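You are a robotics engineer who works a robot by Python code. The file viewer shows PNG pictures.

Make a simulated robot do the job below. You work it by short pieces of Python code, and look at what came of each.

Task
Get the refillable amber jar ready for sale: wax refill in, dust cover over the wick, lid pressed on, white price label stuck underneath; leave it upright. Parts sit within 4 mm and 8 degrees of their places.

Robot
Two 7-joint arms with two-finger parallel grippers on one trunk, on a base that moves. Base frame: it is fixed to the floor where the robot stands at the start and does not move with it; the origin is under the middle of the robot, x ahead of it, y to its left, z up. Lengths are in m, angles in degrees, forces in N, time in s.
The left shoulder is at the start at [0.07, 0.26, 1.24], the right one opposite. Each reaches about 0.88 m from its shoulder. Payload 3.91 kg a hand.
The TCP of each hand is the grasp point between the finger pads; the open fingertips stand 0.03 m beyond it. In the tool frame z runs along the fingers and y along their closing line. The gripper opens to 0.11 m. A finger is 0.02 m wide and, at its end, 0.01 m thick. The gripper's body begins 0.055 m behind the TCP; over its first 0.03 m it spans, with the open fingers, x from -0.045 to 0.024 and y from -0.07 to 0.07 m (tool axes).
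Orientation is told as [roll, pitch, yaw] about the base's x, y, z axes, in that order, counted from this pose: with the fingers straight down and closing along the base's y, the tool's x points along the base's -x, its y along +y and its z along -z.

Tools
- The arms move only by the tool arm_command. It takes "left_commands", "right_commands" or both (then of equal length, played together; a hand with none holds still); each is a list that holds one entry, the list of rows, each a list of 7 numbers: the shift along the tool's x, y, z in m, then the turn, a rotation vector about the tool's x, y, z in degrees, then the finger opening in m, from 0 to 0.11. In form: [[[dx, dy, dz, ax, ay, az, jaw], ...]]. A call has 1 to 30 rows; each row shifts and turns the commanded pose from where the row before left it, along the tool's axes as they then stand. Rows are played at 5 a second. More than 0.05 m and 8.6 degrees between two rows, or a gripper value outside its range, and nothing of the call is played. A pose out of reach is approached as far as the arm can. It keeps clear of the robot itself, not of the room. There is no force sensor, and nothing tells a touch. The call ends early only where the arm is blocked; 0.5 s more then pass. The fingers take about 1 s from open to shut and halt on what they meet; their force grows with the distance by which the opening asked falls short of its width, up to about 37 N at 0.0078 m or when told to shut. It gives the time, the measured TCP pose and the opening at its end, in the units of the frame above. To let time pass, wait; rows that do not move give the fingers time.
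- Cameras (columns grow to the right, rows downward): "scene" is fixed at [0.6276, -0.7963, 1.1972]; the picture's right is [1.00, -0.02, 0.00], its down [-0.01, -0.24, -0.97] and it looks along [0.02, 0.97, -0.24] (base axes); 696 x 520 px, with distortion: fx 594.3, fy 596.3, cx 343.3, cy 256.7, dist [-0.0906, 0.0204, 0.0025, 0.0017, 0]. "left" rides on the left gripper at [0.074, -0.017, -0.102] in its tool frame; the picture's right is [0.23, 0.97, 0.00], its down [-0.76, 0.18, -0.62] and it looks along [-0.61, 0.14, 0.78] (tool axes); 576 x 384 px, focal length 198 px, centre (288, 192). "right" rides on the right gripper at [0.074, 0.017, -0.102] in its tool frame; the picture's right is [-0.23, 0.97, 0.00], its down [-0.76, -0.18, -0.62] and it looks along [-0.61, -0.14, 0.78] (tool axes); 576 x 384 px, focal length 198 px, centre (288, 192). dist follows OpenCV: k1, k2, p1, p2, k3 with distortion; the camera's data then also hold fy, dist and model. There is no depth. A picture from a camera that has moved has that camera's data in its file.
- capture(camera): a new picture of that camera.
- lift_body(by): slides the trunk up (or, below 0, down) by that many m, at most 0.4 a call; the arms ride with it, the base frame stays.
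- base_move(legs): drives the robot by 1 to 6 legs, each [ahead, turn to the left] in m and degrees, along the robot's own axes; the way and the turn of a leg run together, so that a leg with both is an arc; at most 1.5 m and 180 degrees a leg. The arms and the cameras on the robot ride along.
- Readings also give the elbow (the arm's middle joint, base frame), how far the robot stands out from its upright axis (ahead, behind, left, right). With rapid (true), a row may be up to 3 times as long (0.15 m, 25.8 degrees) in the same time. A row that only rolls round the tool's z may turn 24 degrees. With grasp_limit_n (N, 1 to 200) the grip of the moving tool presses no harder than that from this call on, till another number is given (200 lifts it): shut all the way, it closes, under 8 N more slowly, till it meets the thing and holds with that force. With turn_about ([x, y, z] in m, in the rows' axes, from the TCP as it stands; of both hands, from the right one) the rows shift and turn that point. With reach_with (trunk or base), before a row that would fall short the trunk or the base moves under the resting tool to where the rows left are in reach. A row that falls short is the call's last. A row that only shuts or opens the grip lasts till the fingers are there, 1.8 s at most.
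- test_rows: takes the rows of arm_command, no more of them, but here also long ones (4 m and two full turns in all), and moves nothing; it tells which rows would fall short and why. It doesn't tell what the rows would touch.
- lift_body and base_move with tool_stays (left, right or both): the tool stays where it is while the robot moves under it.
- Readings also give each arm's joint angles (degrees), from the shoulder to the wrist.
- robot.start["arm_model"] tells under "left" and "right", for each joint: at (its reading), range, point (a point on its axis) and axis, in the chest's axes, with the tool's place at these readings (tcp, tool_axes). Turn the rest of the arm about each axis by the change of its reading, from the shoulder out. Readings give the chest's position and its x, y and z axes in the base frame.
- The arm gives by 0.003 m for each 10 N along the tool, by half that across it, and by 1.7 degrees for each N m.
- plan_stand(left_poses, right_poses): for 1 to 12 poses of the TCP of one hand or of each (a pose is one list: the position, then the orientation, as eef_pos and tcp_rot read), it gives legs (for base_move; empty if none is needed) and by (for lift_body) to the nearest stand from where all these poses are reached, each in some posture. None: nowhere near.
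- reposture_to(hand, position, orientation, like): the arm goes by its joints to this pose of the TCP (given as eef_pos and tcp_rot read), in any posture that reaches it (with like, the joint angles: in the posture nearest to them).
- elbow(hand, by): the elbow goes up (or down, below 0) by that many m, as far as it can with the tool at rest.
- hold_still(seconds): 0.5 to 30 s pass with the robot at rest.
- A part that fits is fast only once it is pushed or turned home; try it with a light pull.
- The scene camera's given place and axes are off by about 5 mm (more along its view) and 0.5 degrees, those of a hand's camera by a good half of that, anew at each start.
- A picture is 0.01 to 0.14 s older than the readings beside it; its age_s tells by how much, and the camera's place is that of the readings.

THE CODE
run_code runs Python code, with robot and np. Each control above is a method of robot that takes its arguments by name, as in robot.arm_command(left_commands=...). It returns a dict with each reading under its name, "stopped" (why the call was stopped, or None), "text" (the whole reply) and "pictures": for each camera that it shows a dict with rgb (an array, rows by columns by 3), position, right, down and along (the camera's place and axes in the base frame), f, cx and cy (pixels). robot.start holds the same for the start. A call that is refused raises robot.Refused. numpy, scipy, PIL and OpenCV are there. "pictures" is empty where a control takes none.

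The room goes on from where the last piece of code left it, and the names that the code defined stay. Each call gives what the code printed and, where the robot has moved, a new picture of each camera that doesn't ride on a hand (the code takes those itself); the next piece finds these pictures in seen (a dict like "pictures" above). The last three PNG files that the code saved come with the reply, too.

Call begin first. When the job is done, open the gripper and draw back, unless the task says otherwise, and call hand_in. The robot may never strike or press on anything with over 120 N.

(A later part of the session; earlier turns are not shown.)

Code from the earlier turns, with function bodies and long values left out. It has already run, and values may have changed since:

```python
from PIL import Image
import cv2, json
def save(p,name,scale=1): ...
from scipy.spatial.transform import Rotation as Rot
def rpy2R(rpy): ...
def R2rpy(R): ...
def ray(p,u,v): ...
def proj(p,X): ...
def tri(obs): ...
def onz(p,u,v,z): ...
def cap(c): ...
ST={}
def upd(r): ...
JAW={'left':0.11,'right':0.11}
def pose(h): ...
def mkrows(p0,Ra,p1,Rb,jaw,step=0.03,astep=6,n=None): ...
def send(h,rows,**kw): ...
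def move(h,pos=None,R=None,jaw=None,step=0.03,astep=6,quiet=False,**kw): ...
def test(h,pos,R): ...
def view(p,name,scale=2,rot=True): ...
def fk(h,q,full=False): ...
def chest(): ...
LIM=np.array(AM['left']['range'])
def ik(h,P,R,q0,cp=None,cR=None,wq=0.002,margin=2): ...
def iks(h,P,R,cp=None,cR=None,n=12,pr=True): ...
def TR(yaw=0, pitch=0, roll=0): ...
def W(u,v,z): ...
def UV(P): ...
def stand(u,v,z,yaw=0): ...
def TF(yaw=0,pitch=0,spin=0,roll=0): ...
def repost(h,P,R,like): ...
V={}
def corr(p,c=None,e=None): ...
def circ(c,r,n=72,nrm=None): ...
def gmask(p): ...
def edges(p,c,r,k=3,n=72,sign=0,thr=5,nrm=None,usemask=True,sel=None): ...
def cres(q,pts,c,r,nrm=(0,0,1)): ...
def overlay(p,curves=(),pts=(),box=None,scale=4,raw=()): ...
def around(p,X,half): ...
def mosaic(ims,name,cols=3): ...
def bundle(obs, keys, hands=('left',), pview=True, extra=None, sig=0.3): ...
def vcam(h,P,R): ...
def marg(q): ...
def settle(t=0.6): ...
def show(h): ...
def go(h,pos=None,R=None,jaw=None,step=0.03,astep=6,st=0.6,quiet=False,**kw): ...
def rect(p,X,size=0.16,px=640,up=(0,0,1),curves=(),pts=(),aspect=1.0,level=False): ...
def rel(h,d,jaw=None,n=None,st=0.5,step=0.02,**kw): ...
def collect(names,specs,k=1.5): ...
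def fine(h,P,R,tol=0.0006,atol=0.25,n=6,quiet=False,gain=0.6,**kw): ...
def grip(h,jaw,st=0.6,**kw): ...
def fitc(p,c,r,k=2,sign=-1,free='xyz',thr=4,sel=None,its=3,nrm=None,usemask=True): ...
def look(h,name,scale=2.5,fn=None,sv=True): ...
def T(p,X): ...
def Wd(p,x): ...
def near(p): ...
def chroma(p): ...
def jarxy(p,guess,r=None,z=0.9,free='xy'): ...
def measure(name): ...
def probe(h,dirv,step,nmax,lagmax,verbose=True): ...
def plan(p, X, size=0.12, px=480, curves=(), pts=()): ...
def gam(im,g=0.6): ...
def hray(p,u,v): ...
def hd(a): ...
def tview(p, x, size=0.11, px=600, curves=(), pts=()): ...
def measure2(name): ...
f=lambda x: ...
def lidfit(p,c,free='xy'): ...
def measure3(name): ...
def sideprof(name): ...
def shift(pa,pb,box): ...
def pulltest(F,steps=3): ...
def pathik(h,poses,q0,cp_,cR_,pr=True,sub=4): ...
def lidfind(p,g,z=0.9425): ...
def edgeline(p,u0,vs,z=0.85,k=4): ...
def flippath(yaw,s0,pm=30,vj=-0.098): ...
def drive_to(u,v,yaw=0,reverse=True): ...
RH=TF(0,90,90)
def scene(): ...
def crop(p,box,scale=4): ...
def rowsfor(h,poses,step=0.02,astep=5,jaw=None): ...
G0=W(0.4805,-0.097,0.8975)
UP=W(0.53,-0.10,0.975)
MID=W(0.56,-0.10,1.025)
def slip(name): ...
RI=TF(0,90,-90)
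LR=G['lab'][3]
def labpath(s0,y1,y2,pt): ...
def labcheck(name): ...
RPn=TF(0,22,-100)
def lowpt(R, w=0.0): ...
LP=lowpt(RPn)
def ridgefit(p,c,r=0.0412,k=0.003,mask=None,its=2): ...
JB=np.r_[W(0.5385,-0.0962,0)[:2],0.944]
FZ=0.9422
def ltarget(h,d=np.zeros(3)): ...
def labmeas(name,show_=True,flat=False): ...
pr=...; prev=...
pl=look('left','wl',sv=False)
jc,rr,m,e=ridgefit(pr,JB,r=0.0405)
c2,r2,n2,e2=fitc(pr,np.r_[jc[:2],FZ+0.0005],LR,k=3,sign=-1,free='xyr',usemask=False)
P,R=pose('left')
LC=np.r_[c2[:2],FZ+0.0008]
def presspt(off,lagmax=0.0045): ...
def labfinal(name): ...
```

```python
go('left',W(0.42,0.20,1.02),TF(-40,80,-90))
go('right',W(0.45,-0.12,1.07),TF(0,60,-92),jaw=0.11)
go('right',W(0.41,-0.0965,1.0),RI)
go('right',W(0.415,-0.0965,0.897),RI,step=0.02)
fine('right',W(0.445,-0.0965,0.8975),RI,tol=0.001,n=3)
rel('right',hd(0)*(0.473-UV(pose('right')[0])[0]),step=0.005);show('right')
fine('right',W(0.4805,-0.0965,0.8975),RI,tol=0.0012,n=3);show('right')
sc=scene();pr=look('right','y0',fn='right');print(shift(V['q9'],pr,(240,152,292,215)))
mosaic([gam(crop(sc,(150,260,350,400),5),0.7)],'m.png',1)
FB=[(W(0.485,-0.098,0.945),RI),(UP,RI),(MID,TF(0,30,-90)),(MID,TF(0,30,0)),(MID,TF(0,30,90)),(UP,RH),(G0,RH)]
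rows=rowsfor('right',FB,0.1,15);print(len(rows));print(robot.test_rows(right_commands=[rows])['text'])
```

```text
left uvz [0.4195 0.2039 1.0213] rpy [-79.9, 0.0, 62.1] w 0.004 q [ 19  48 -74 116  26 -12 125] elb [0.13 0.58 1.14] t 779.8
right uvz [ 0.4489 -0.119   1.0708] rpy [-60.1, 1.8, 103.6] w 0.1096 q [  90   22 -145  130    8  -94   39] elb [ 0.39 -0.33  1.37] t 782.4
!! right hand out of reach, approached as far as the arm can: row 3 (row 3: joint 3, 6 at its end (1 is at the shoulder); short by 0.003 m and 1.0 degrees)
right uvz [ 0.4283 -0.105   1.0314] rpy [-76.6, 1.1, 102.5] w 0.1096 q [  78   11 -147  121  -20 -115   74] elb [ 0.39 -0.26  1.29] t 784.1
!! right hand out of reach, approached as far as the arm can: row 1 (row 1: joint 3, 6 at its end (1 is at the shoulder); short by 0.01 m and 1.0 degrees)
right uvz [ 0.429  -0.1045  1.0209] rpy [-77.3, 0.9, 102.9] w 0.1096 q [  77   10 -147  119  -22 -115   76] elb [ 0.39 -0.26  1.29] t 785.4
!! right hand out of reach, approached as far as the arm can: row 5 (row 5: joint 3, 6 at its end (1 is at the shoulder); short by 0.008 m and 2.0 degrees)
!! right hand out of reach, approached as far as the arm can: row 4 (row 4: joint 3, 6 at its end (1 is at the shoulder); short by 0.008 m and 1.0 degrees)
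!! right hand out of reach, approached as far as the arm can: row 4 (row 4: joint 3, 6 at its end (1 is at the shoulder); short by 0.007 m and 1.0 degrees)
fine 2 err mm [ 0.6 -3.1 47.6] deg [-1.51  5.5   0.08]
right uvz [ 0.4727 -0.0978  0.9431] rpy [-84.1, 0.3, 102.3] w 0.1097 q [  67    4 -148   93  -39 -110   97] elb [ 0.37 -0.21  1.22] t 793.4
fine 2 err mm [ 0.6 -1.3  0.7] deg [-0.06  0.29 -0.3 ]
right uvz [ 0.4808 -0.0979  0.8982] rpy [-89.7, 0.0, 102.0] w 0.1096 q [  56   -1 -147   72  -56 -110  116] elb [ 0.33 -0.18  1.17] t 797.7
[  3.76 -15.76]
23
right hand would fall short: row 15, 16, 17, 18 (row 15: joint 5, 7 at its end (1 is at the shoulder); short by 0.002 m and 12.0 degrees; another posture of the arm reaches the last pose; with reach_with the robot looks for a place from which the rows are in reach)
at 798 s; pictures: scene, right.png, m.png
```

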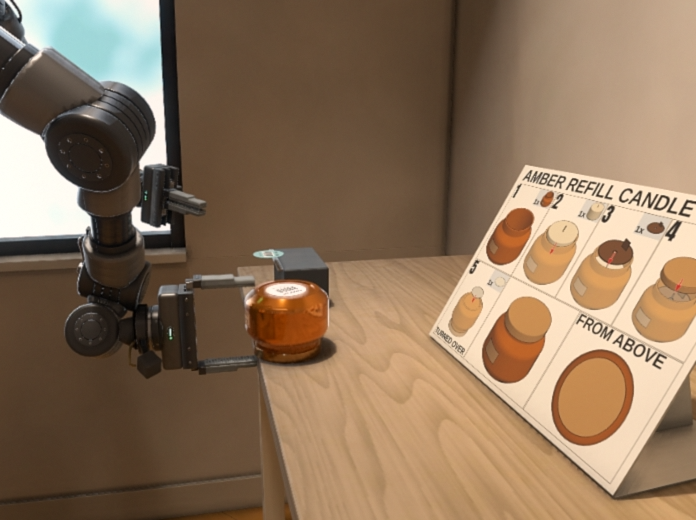

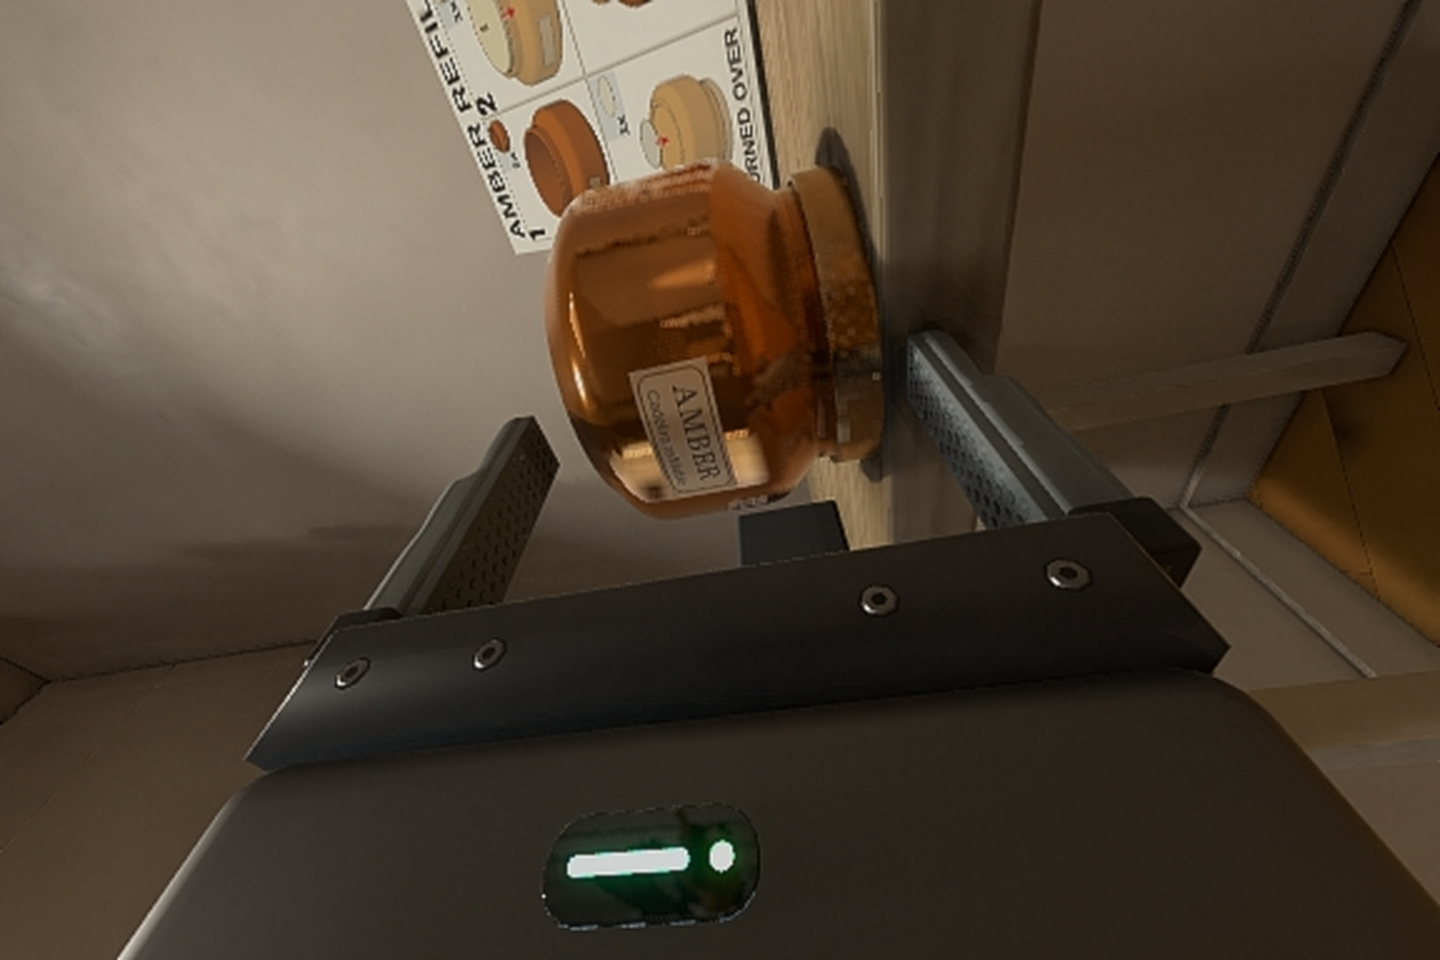

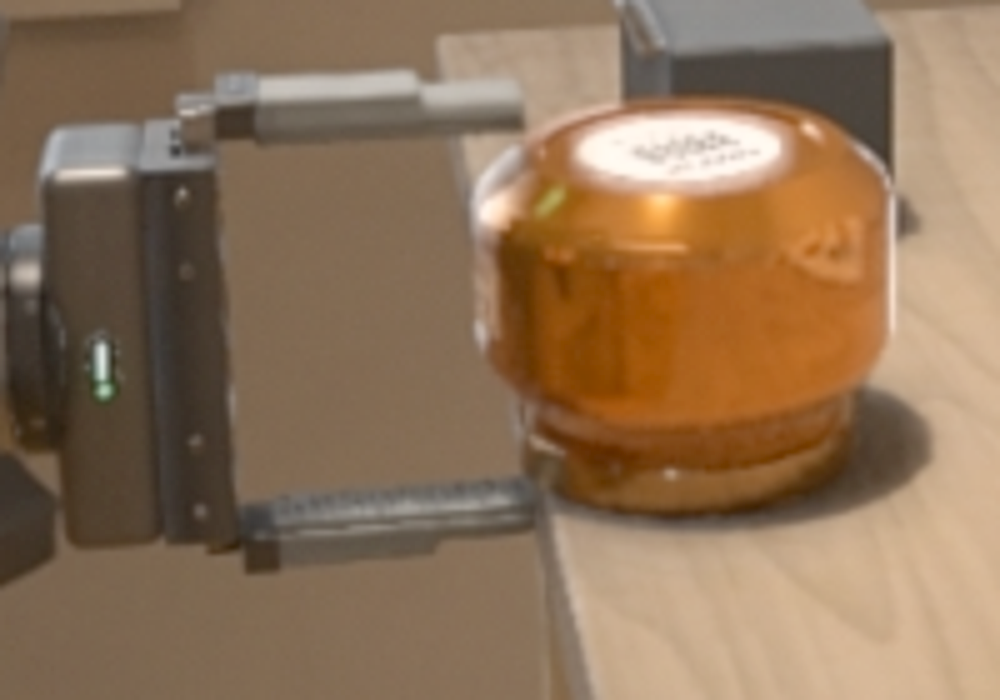

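```python
import inspect
show('right')
```

```text
right uvz [ 0.4808 -0.0979  0.8982] rpy [-89.7, 0.0, 102.0] w 0.1096 q [  56   -1 -147   72  -56 -110  116] elb [ 0.33 -0.18  1.17] t 797.7
at 798 s; pictures: none, as the robot has not moved
```

```python
p=look('right','r_now');s=scene();Image.fromarray(s['rgb']).resize((1392,1040),Image.BICUBIC).save('s.png')
```

```text
at 798 s; pictures: r_now.png, s.png
```

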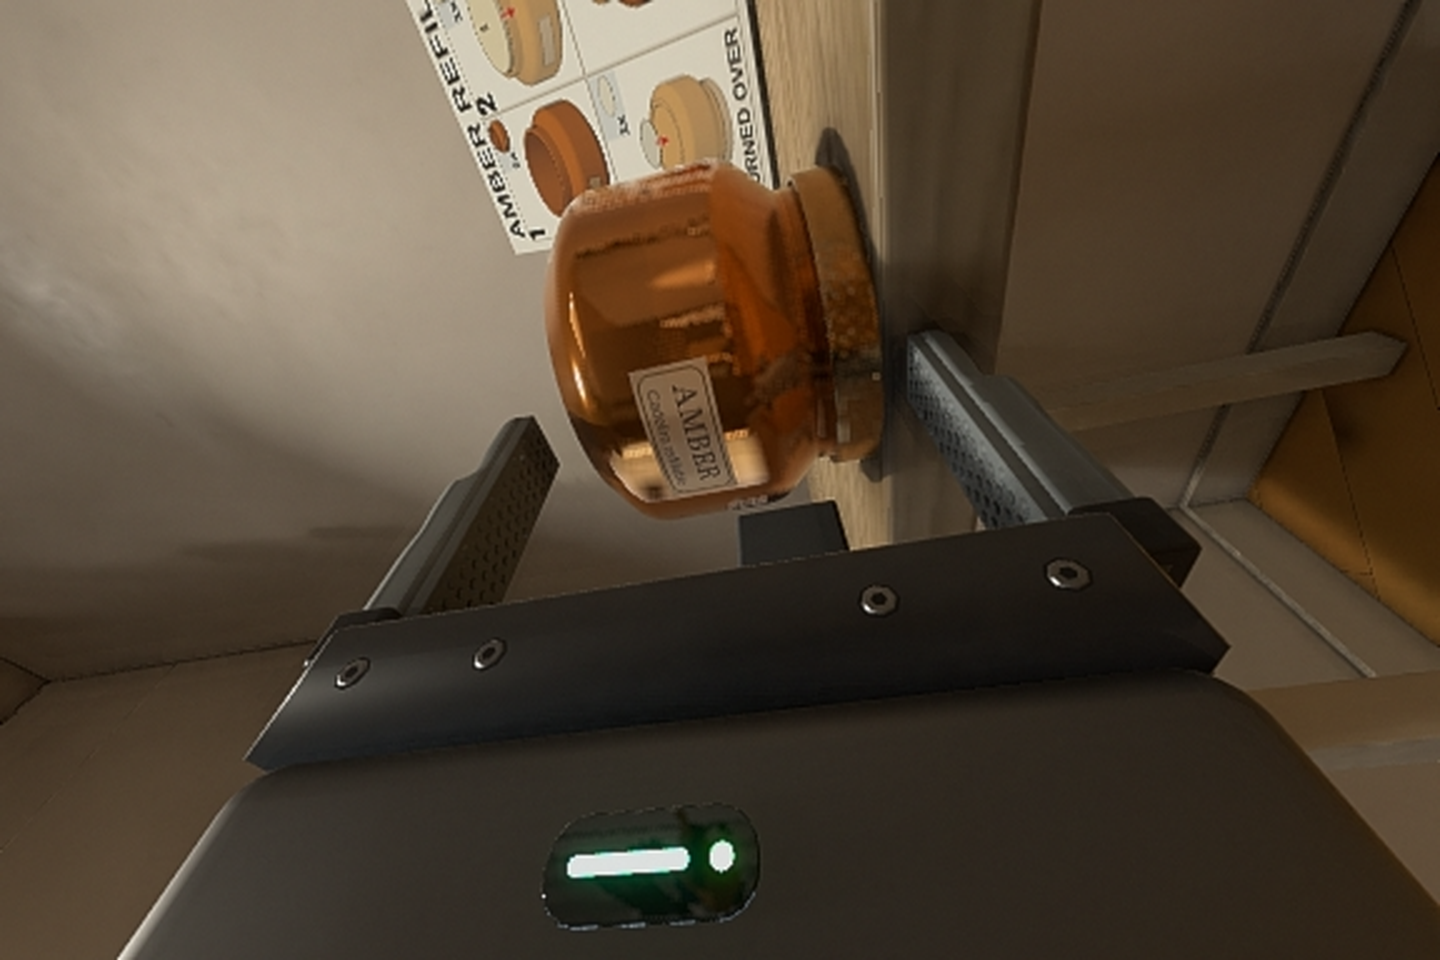

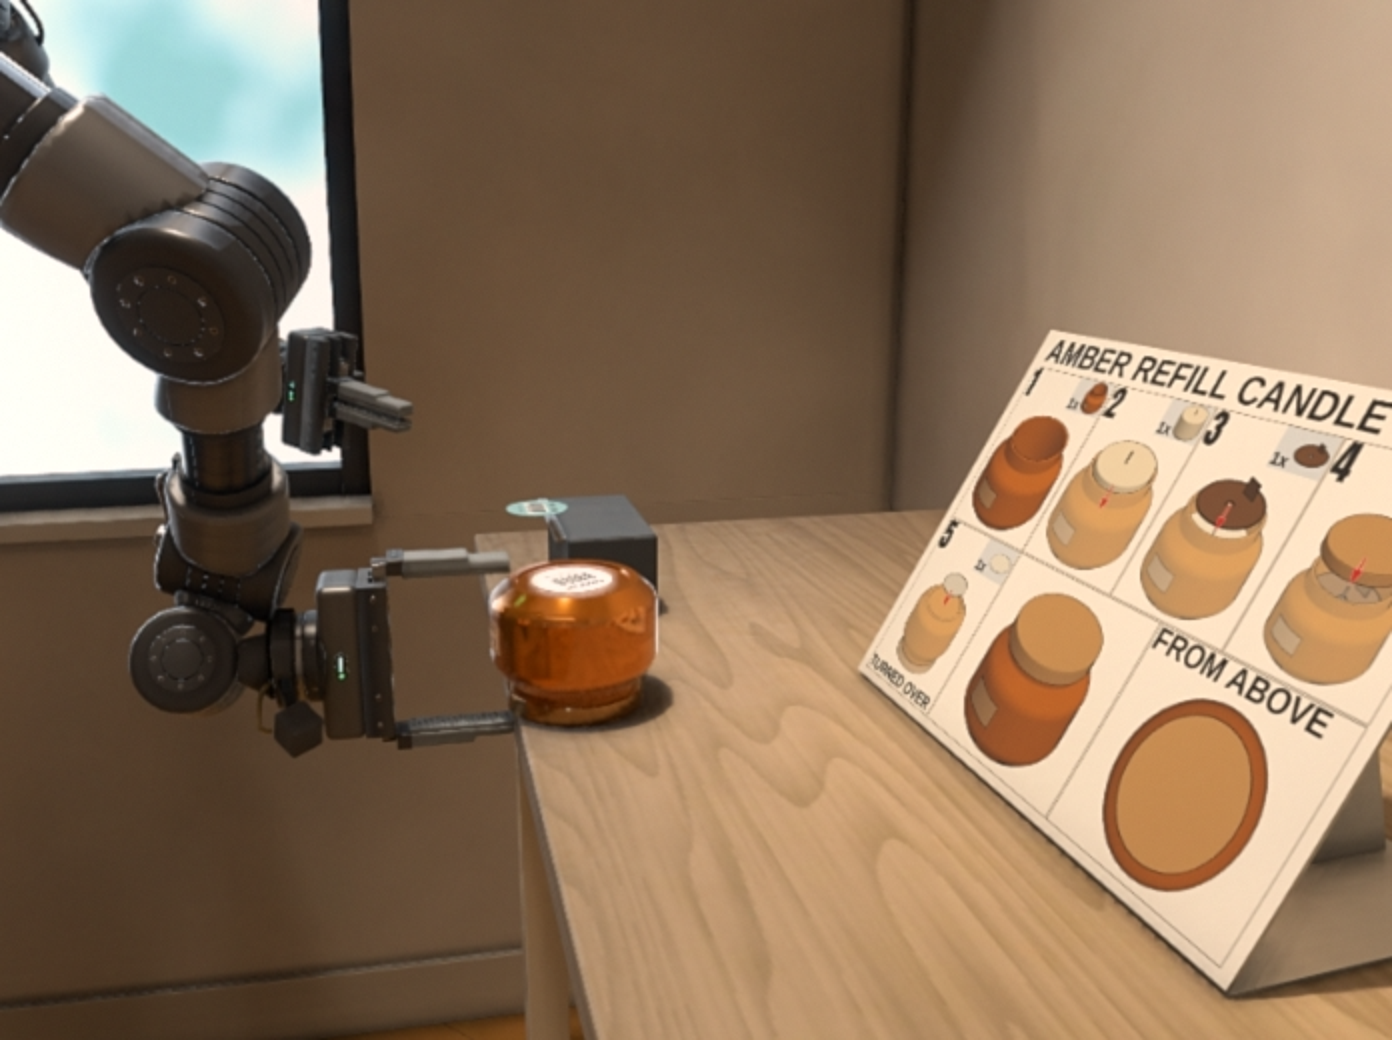

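```python
print(ST['stands out'],ST['robot x, y, heading'],UV(np.array(ST['chest position'])))
print(LIM)
P,R=pose('right')
for d in(0.02,0.04,0.07):
    test('right',P-hd(0)*d,RI)
iks('right',W(0.41,-0.098,0.898),RI)
```

```text
[0.547, 0.284, 0.595, 0.326] [-0.0478, 0.0477, 12.2] [-0.0359  0.0581  1.3984]
[[ -66.  170.]
 [ -23.  147.]
 [-147.  147.]
 [   2.  144.]
 [ -84.   84.]
 [-115.  115.]
 [-172.  172.]]
every row is in reach
right hand would fall short: row 1 (row 1: joint 3, 6 at its end (1 is at the shoulder); short by 0.011 m and 0.0 degrees; another posture of the arm reaches the last pose; with reach_with the robot looks for a place from which the rows are in reach)
right hand would fall short: row 1, 2 (row 1: joint 3, 6 at its end (1 is at the shoulder); short by 0.005 m and 0.0 degrees; another posture of the arm reaches the last pose; with reach_with the robot looks for a place from which the rows are in reach)
   [ -9.   9. -44.  83.  47.  14. -76.] margin 32 elbow [ 0.05 -0.24  1.02]
   [-15.   1. -25.  86.  26.  19. -87.] margin 24 elbow [ 0.   -0.2   1.03]
at 798 s; pictures: scene
```

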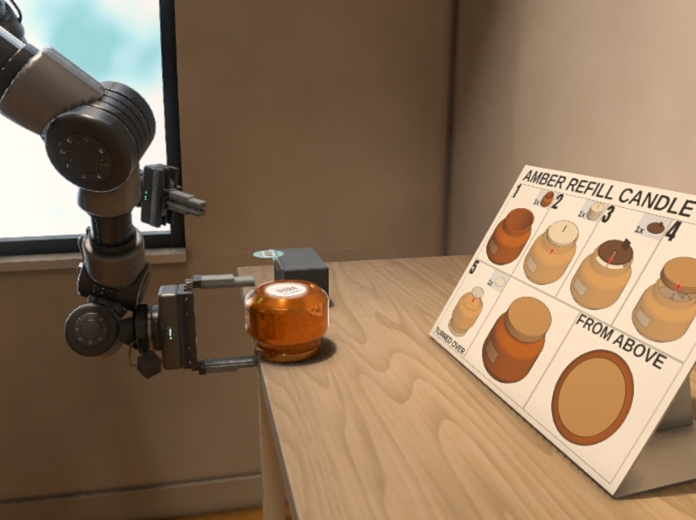

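```python
class Short(Exception): pass
def sgo(h,P,R,jaw=None,step=0.02,astep=5,st=0.5,tol=0.004,quiet=False,**kw):
    P=np.array(P,float);p0,Ra=pose(h)
    if jaw is not None: JAW[h]=jaw
    rows=mkrows(p0,Ra,P,R,JAW[h],step,astep)
    trows=rows if len(rows)<=30 else mkrows(p0,Ra,P,R,JAW[h],n=30)
    t=robot.test_rows(**{h+'_commands':[trows]})['text']
    if 'every row is in reach' not in t: print(t);raise Short('test')
    for i in range(0,len(rows),30):
        r=upd(robot.arm_command(**{h+'_commands':[rows[i:i+30]]},**kw))
        bad=[l for l in r['text'].split('\n') if ('reach' in l or 'block' in l or 'short' in l)]
        if r['stopped'] or bad: print(r['stopped'],bad);show(h);raise Short('run')
    if st: settle(st)
    p,Rm=pose(h);e=np.linalg.norm(p-P);a=np.degrees(np.linalg.norm(Rot.from_matrix(Rm.T@R).as_rotvec()))
    if not quiet: show(h)
    if e>tol or a>2.5: print('err',e,a);raise Short('pose')
print(JB)
P,R=pose('right')
sgo('right',W(0.462,-0.098,0.898),RI,step=0.007)
sgo('right',W(0.43,-0.10,0.898),TF(0,74,-90),step=0.008,astep=4)
for Pn,Rn in [(W(0.40,-0.12,0.95),TF(0,55,-90)),(W(0.42,-0.2,1.12),TF(0,55,-90))]:
    test('right',Pn,Rn)
```

```text
[0.5466 0.0207 0.944 ]
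right uvz [ 0.4619 -0.0957  0.8968] rpy [-90.2, 0.1, 102.5] w 0.1096 q [  55    1 -145   75  -56 -114  114] elb [ 0.33 -0.19  1.16] t 799.1
right uvz [ 0.4306 -0.1021  0.8993] rpy [-73.8, -0.1, 102.4] w 0.1096 q [  58    7 -138   92  -63 -108  111] elb [ 0.34 -0.23  1.18] t 801.1
every row is in reach
every row is in reach
at 801 s; pictures: scene
```

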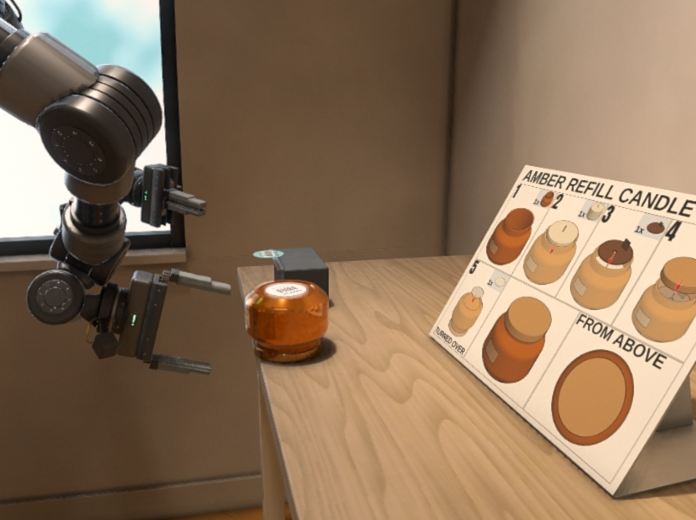

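```python
sgo('right',W(0.40,-0.12,0.95),TF(0,55,-90))
sgo('right',W(0.44,-0.22,1.12),TF(0,55,-90))
cp_,cR_=chest()
print(UV(cp_))
for nm,P,R in [('air',W(0.50,-0.22,1.12),TF(0,90,0)),('air2',W(0.50,-0.22,1.10),TF(0,90,-90)),('pre',W(0.43,-0.093,0.862),TF(0,90,0)),('grip',W(0.54,-0.093,0.862),TF(0,90,0)),('grip180',W(0.54,-0.093,0.862),TF(0,90,180)),('G0',G0,RI)]:
    print(nm);iks('right',P,R)
```

```text
right uvz [ 0.401  -0.1201  0.949 ] rpy [-55.1, 0.0, 102.2] w 0.1096 q [  61   23 -118  116  -64  -96   90] elb [ 0.34 -0.33  1.21] t 803.1
right uvz [ 0.4387 -0.2206  1.1197] rpy [-55.2, 0.0, 102.3] w 0.1096 q [  77   58 -114  140   -4  -79   16] elb [ 0.25 -0.51  1.33] t 806.3
[-0.0354  0.0584  1.3984]
air
   [  5.  34. -42. 121.  46. -27.  13.] margin 23 elbow [ 0.17 -0.37  1.08]
   [ -5.  19. -18. 122.  21. -25.   8.] margin 22 elbow [ 0.1  -0.3   1.04]
air2
   [  3.  33. -42. 118.  44. -24. -76.] margin 26 elbow [ 0.16 -0.37  1.07]
   [ -7.  15. -13. 119.  16. -21. -83.] margin 25 elbow [ 0.08 -0.28  1.03]
pre
   [ -4.   6. -46.  69.  49.  18.  22.] margin 29 elbow [ 0.08 -0.21  1.02]
   [-10.  -1. -25.  73.  27.  25.   6.] margin 22 elbow [ 0.03 -0.18  1.02]
grip
   [ 14.   3. -54.  47.  53.  13.  37.] margin 26 elbow [ 0.18 -0.16  1.04]
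   [  5.  -7. -12.  57.  14.  27.   0.] margin 16 elbow [ 0.12 -0.12  1.03]
grip180
   [  20.    4.  -74.   40.   64.    0. -129.] margin 20 elbow [ 0.21 -0.16  1.04]
   [  8. -21.  33.  54. -33.  23. 140.] margin 2 elbow [ 0.13 -0.06  1.05]
G0
   [ -0.   7. -43.  75.  43.  11. -73.] margin 30 elbow [ 0.1  -0.21  1.02]
   [  55.   -1. -145.   70.  -63. -111.  121.] margin 2 elbow [ 0.36 -0.11  1.16]
at 806 s; pictures: scene
```

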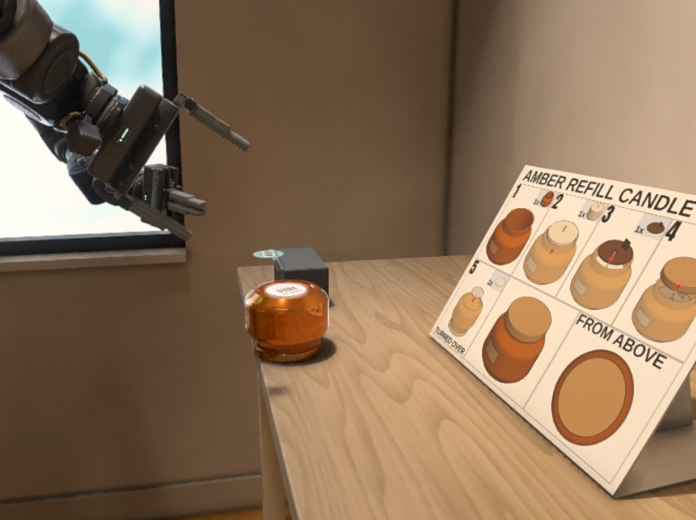

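```python
repost('right',W(0.48,-0.22,1.12),TF(0,90,-90),[0,28,-35,120,38,-24,-78]);settle(0.5)
pr=look('right','r1');pl=look('left','l1')
```

```text
Traceback (most recent call last):
  File "code107", line 1, in <module>
    repost('right',W(0.48,-0.22,1.12),TF(0,90,-90),[0,28,-35,120,38,-24,-78]);settle(0.5)
    ~~~~~~^^^^^^^^^^^^^^^^^^^^^^^^^^^^^^^^^^^^^^^^^^^^^^^^^^^^^^^^^^^^^^^^^^^
  File "code16", line 3, in repost
    r=upd(robot.reposture_to(hand=h,position=[float(x) for x in P],orientation=[float(x) for x in R2rpy(R)],like=[float(x) for x in like]))
          ~~~~~~~~~~~~~~~~~~^^^^^^^^^^^^^^^^^^^^^^^^^^^^^^^^^^^^^^^^^^^^^^^^^^^^^^^^^^^^^^^^^^^^^^^^^^^^^^^^^^^^^^^^^^^^^^^^^^^^^^^^^^^^^^
Refused: it found no way there; nothing moved
at 806 s; pictures: scene
```

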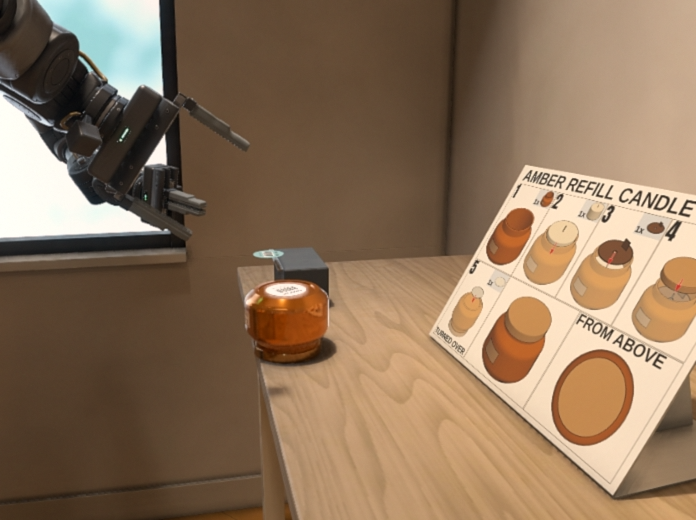

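```python
r=upd(robot.elbow(hand='right',by=-0.15));print(r['stopped'],r['text'][:300]);show('right')
r=upd(robot.elbow(hand='right',by=-0.12));print(r['stopped'],r['text'][:300]);show('right')
```

```text
None clock: 808.2
left_eef_pos: [0.3681, 0.2887, 1.0225]
left_tcp_rot: [-79.9, 0.1, 62.1]
left_gripper_width: 0.004
left_joint angles: [18.8, 48.1, -74.1, 115.7, 26.2, -11.6, 125.1]
left_elbow: [0.0087, 0.5961, 1.1418]
right_eef_pos: [0.4737, -0.1224, 1.1199]
right_tcp_rot: [-54.9, 0.0, 102.5]
right_grip
right uvz [ 0.4368 -0.2205  1.1199] rpy [-54.9, 0.0, 102.5] w 0.1096 q [ 25  54 -60 140  24 -80 -41] elb [ 0.15 -0.49  1.19] t 808.2
None clock: 809.7
left_eef_pos: [0.3684, 0.2886, 1.0222]
left_tcp_rot: [-79.9, 0.1, 62.1]
left_gripper_width: 0.004
left_joint angles: [18.8, 48.1, -74.1, 115.7, 26.2, -11.6, 125.1]
left_elbow: [0.0063, 0.593, 1.1407]
right_eef_pos: [0.4759, -0.1222, 1.1187]
right_tcp_rot: [-54.9, 0.1, 102.3]
right_gripp
right uvz [ 0.4389 -0.2208  1.1187] rpy [-54.9, 0.1, 102.3] w 0.1096 q [  4  31 -27 140  29 -82 -79] elb [ 0.08 -0.38  1.07] t 809.7
at 810 s; pictures: scene
```

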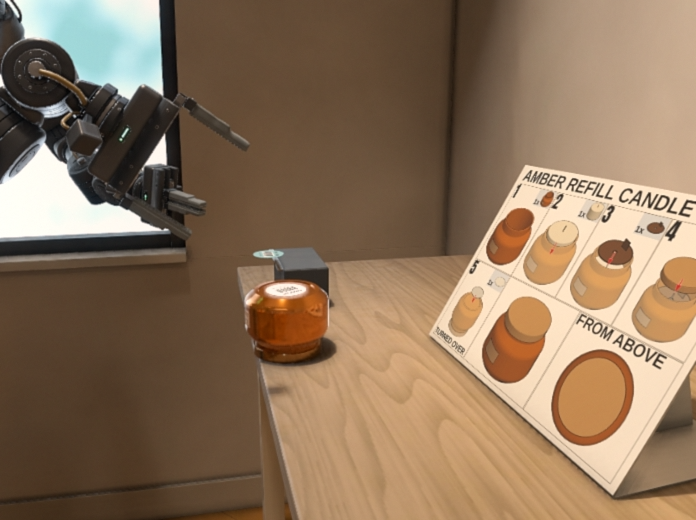

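```python
sgo('right',W(0.48,-0.13,1.06),TF(0,70,-90))
pr=look('right','r1');pl=look('left','l1')
c=W(0.557,-0.093,0.944)
for p in(pr,pl):
    try:
        cc,rr,n,e=ridgefit(p,c,r=0.0405);print(UV(cc).round(4),rr,n,e)
    except Exception as ex: print(ex)
mosaic([plan(p,c,0.16,480,curves=[circ(c,0.0405),circ(c,0.047)]) for p in(pr,pl)],'m.png',2)
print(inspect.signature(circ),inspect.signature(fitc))
```

```text
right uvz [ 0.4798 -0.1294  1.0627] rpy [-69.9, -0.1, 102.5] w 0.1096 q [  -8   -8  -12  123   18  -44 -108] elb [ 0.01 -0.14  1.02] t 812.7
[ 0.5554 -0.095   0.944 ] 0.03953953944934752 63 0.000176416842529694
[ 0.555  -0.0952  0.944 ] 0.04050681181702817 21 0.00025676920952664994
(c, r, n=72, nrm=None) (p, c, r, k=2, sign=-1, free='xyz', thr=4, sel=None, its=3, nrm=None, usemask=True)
at 813 s; pictures: scene, r1.png, l1.png, m.png
```

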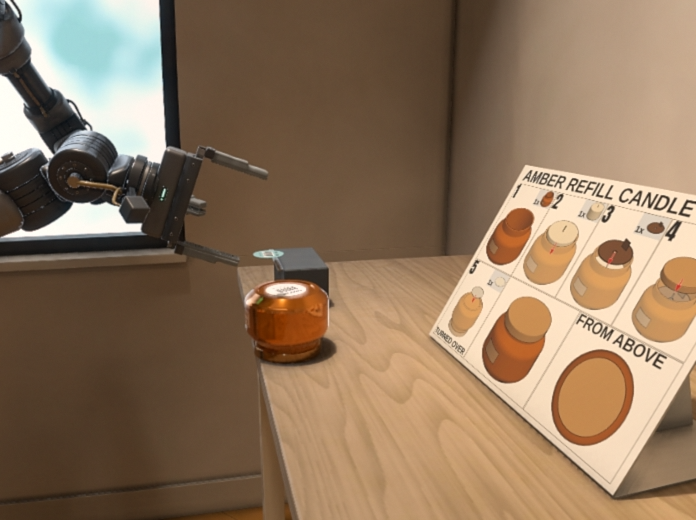

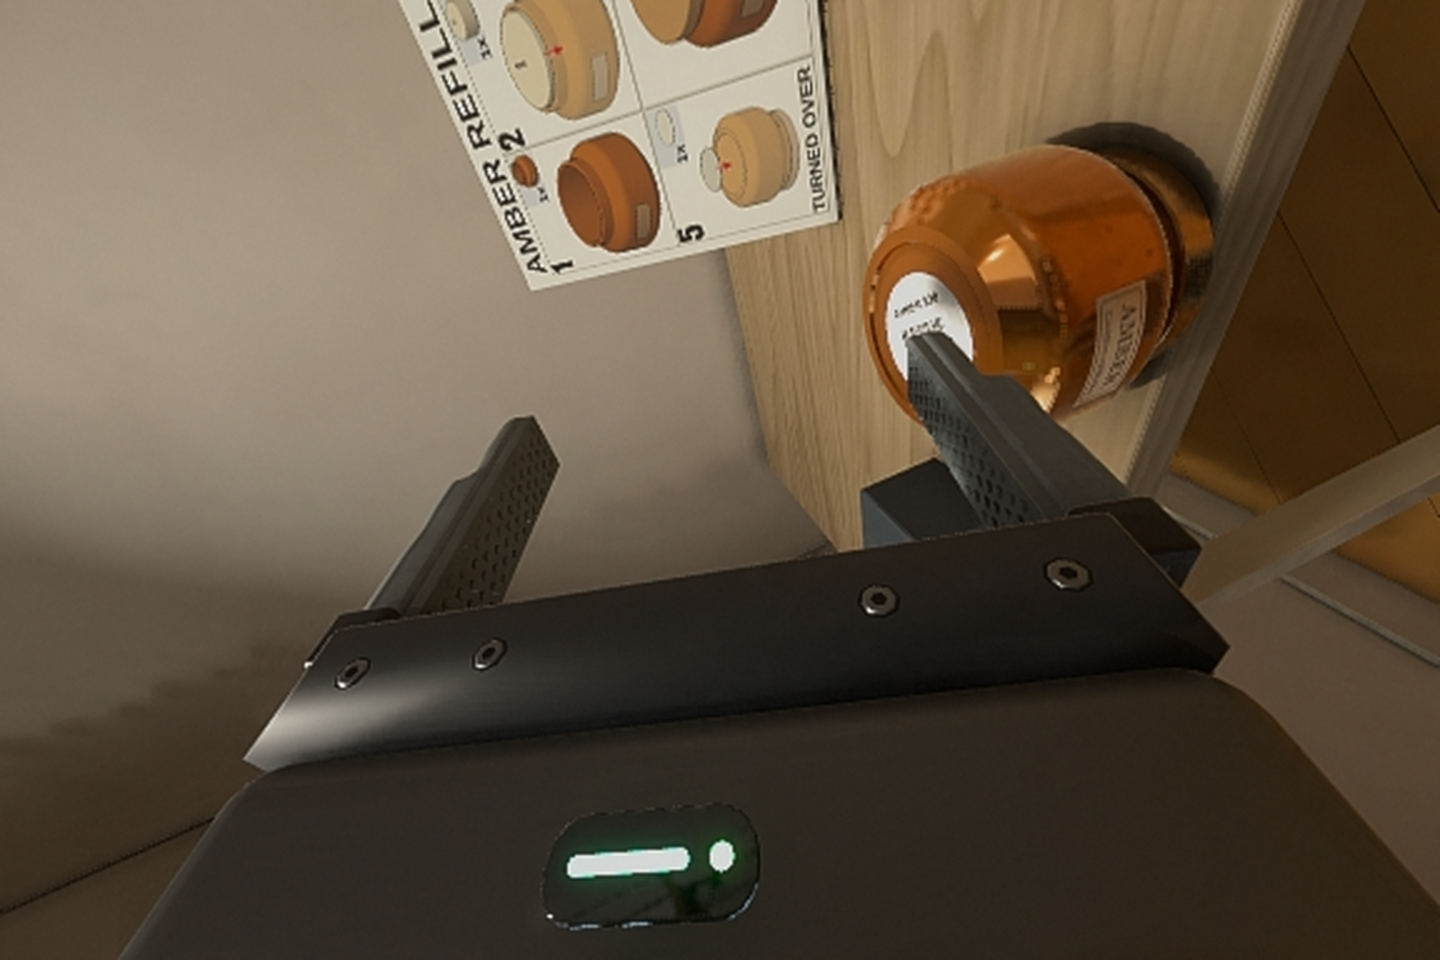

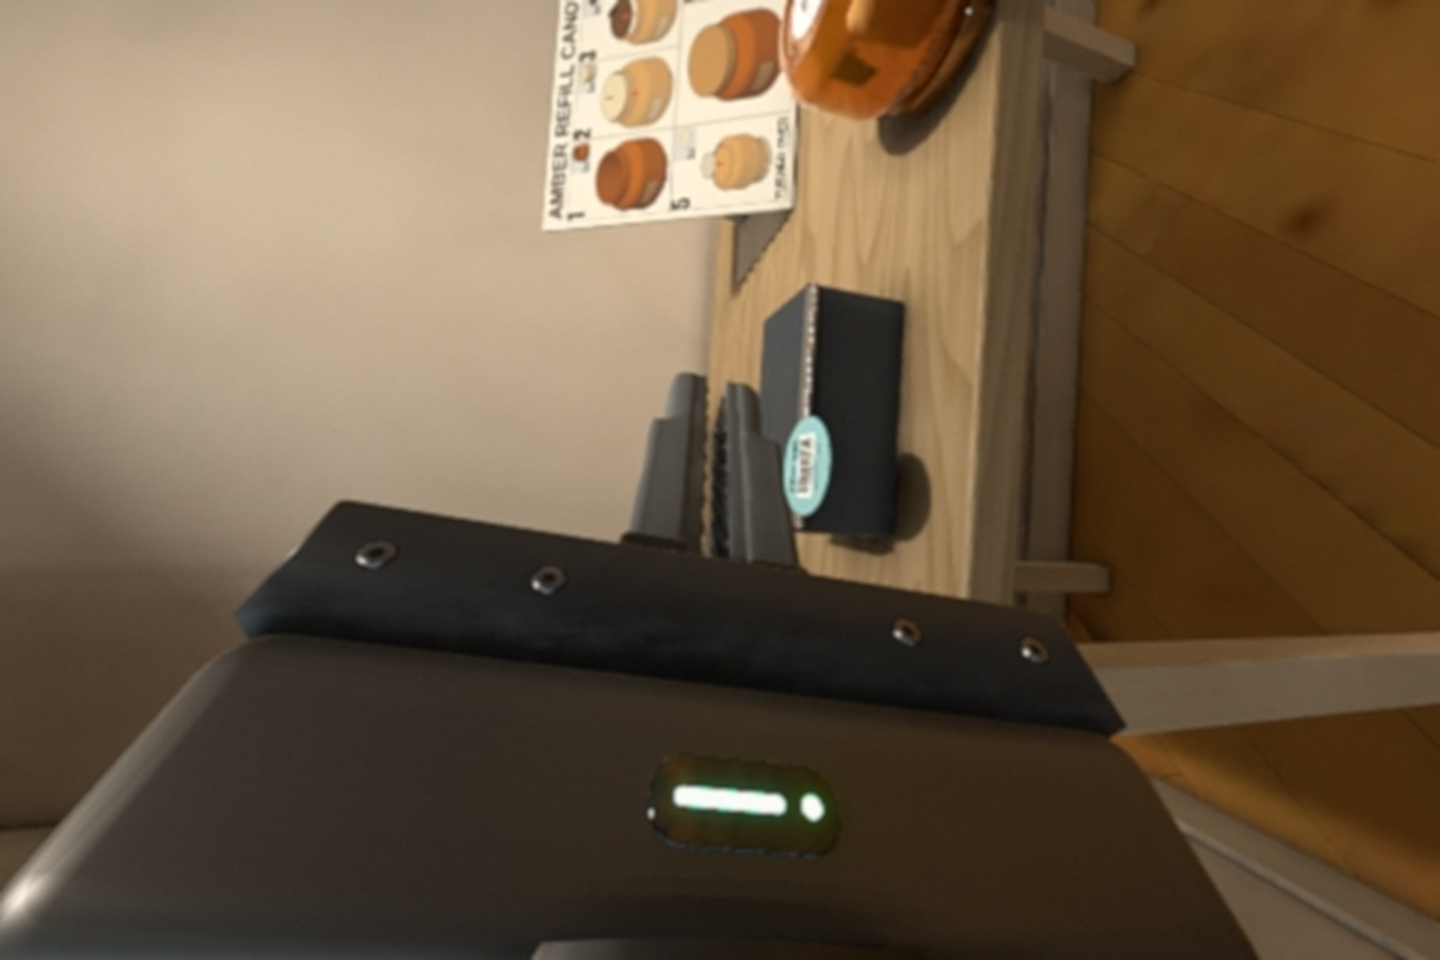

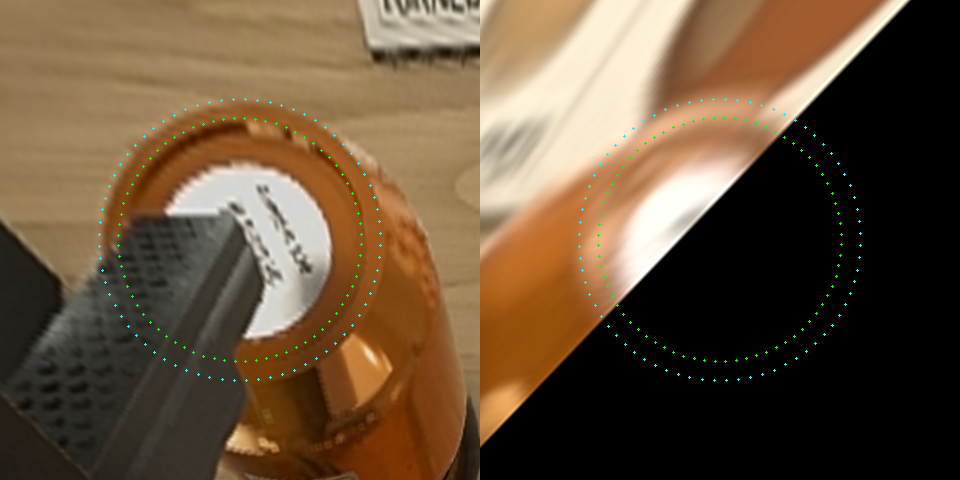

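```python
JI=W(0.5555,-0.095,0.85)
p=V['r_now'];q=corr(p)
d=JI-q['position'];d[2]=0;d/=np.linalg.norm(d);side=np.cross([0,0,1],d)
px=1000;size=0.16
gx,gz=np.meshgrid((np.arange(px)+.5-px/2)*size/px,0.13-(np.arange(800)+.5)*size/px)
D=np.linalg.norm((JI-q['position'])[:2]);print(D,UV(q['position']))
off=-0.05**2/D
Pn=JI+d*off-gx[...,None]*side+gz[...,None]*np.array([0,0,1.])
uv=proj(q,Pn.reshape(-1,3)).reshape(800,px,2).astype(np.float32)-0.5
im=gam(cv2.remap(p['rgb'],uv[...,0],uv[...,1],cv2.INTER_CUBIC))
for z in np.arange(0,0.1,0.01):
    y=int((0.13-z)/size*px);cv2.line(im,(0,y),(60,y),(0,255,0),1);cv2.line(im,(px-60,y),(px,y),(0,255,0),1);cv2.putText(im,str(int(round(z*1000))),(62,y),0,0.5,(0,255,0))
k=np.sqrt(1-(0.05/D)**2)
for r_ in(0.05,0.055):
    for s_ in(-1,1):
        x=int(px/2+s_*r_*k/size*px);cv2.line(im,(x,560),(x,799),(0,255,255),1)
Image.fromarray(im).save('m.png')
```

```text
0.19316233484873988 [ 0.3778 -0.1707  0.8817]
at 813 s; pictures: m.png
```

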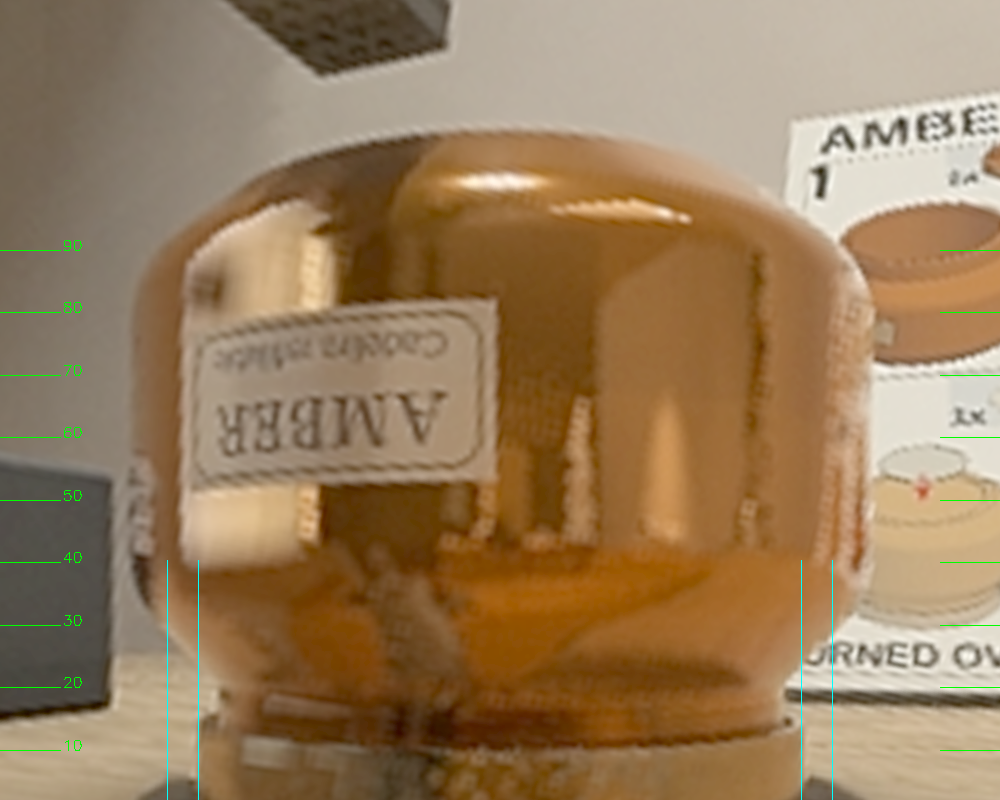

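```python
RL=TF(0,87,0)
sgo('right',W(0.45,-0.095,1.02),RL,astep=6)
sgo('right',W(0.44,-0.095,0.866),RL,step=0.015)
fine('right',W(0.44,-0.095,0.866),RL)
test('right',W(0.5395,-0.095,0.866),RL)
pr=look('right','r1')
```

```text
right uvz [ 0.45   -0.0969  1.0201] rpy [-0.7, -87.2, 13.0] w 0.1096 q [-17  -8 -14 110  11  -6 -13] elb [-0.04 -0.14  1.03] t 816.7
right uvz [ 0.4426 -0.0934  0.8668] rpy [-0.8, -87.2, 13.4] w 0.1096 q [-12  -7 -11  77  10  22  -5] elb [-0.02 -0.15  1.02] t 820.0
fine 5 err mm [ 0.1 -0.7  1.1] deg [-0.02 -0.21  0.1 ]
every row is in reach
at 827 s; pictures: scene, r1.png
```

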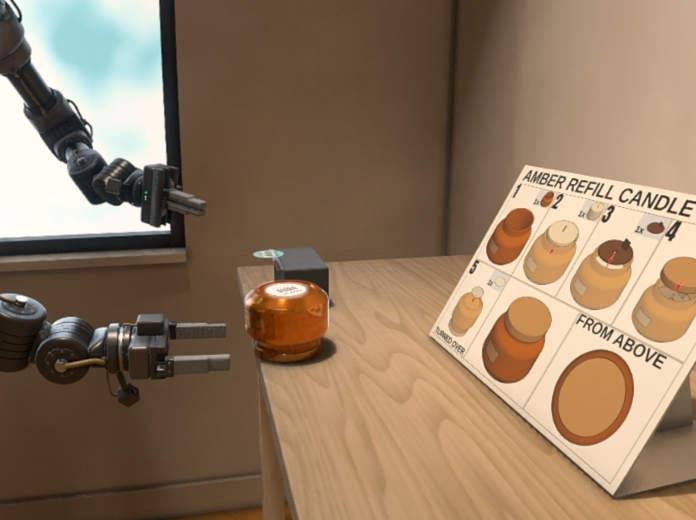

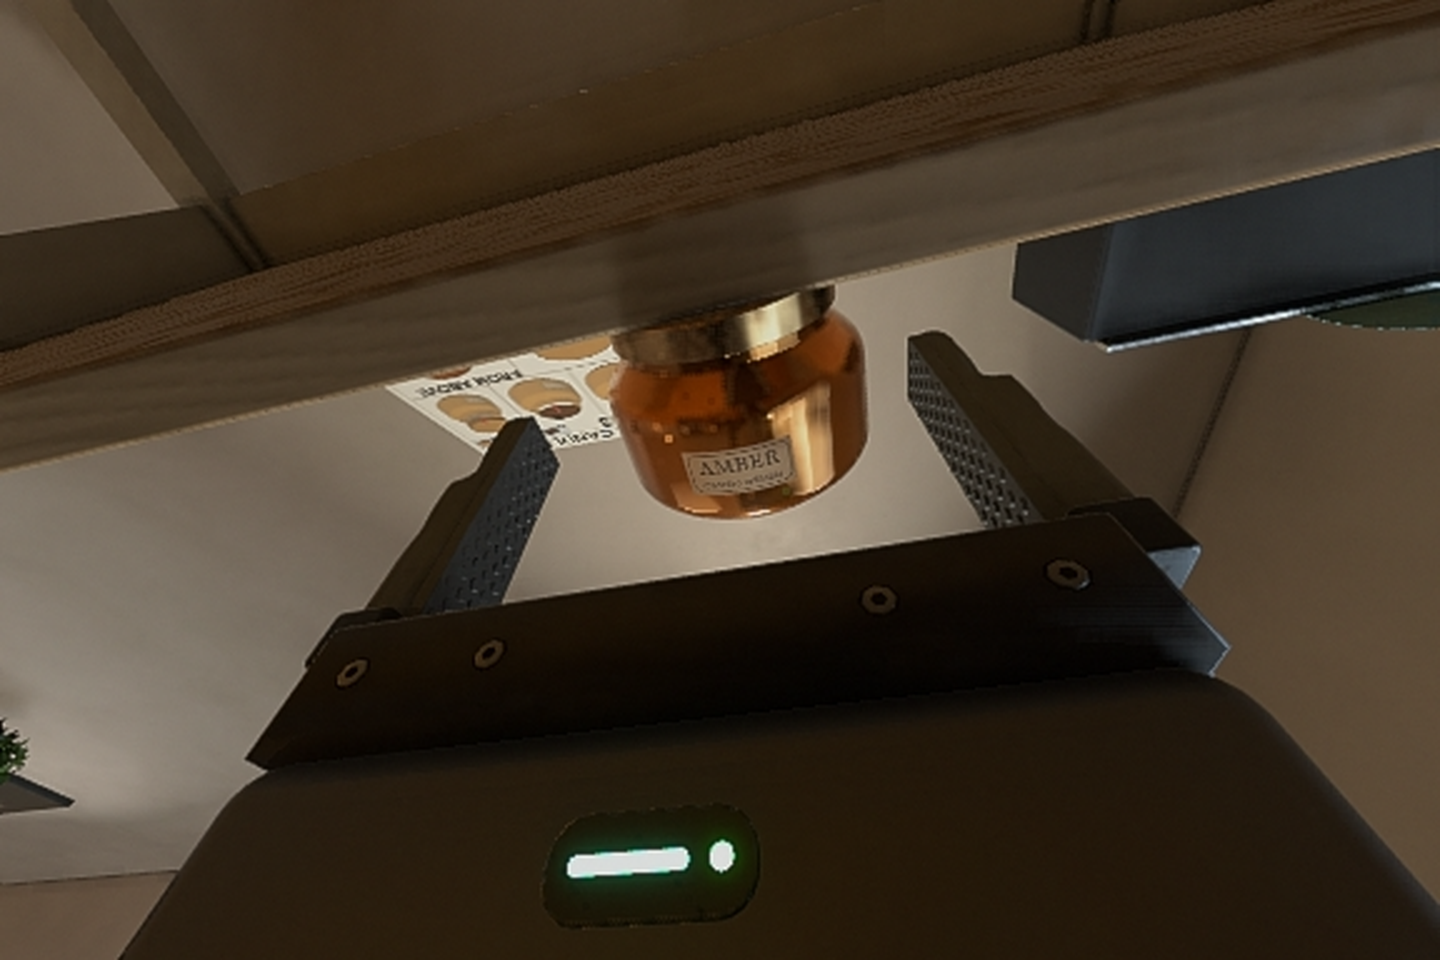

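```python
def jarcurves(J):
    return [circ(np.r_[J[:2],0.865],0.05),circ(np.r_[J[:2],0.85],0.05),circ(np.r_[J[:2],0.89],0.0615),circ(np.r_[J[:2],0.925],0.0615)]
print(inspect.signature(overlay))
a=overlay(pr,jarcurves(JI),box=(190,90,390,220),scale=5)
sgo('right',W(0.49,-0.095,0.866),RL,step=0.008)
pr2=look('right','r2',sv=False)
b=overlay(pr2,jarcurves(JI),box=(190,90,390,220),scale=5)
mosaic([gam(np.array(a)),gam(np.array(b))],'m.png',1)
s=scene();Image.fromarray(s['rgb'][250:410,120:360]).resize((1200,800),Image.BICUBIC).save('s.png')
```

```text
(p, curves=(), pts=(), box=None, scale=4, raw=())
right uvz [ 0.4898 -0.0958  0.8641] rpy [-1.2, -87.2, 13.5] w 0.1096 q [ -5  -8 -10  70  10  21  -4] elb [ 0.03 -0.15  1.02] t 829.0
at 829 s; pictures: scene, m.png, s.png
```

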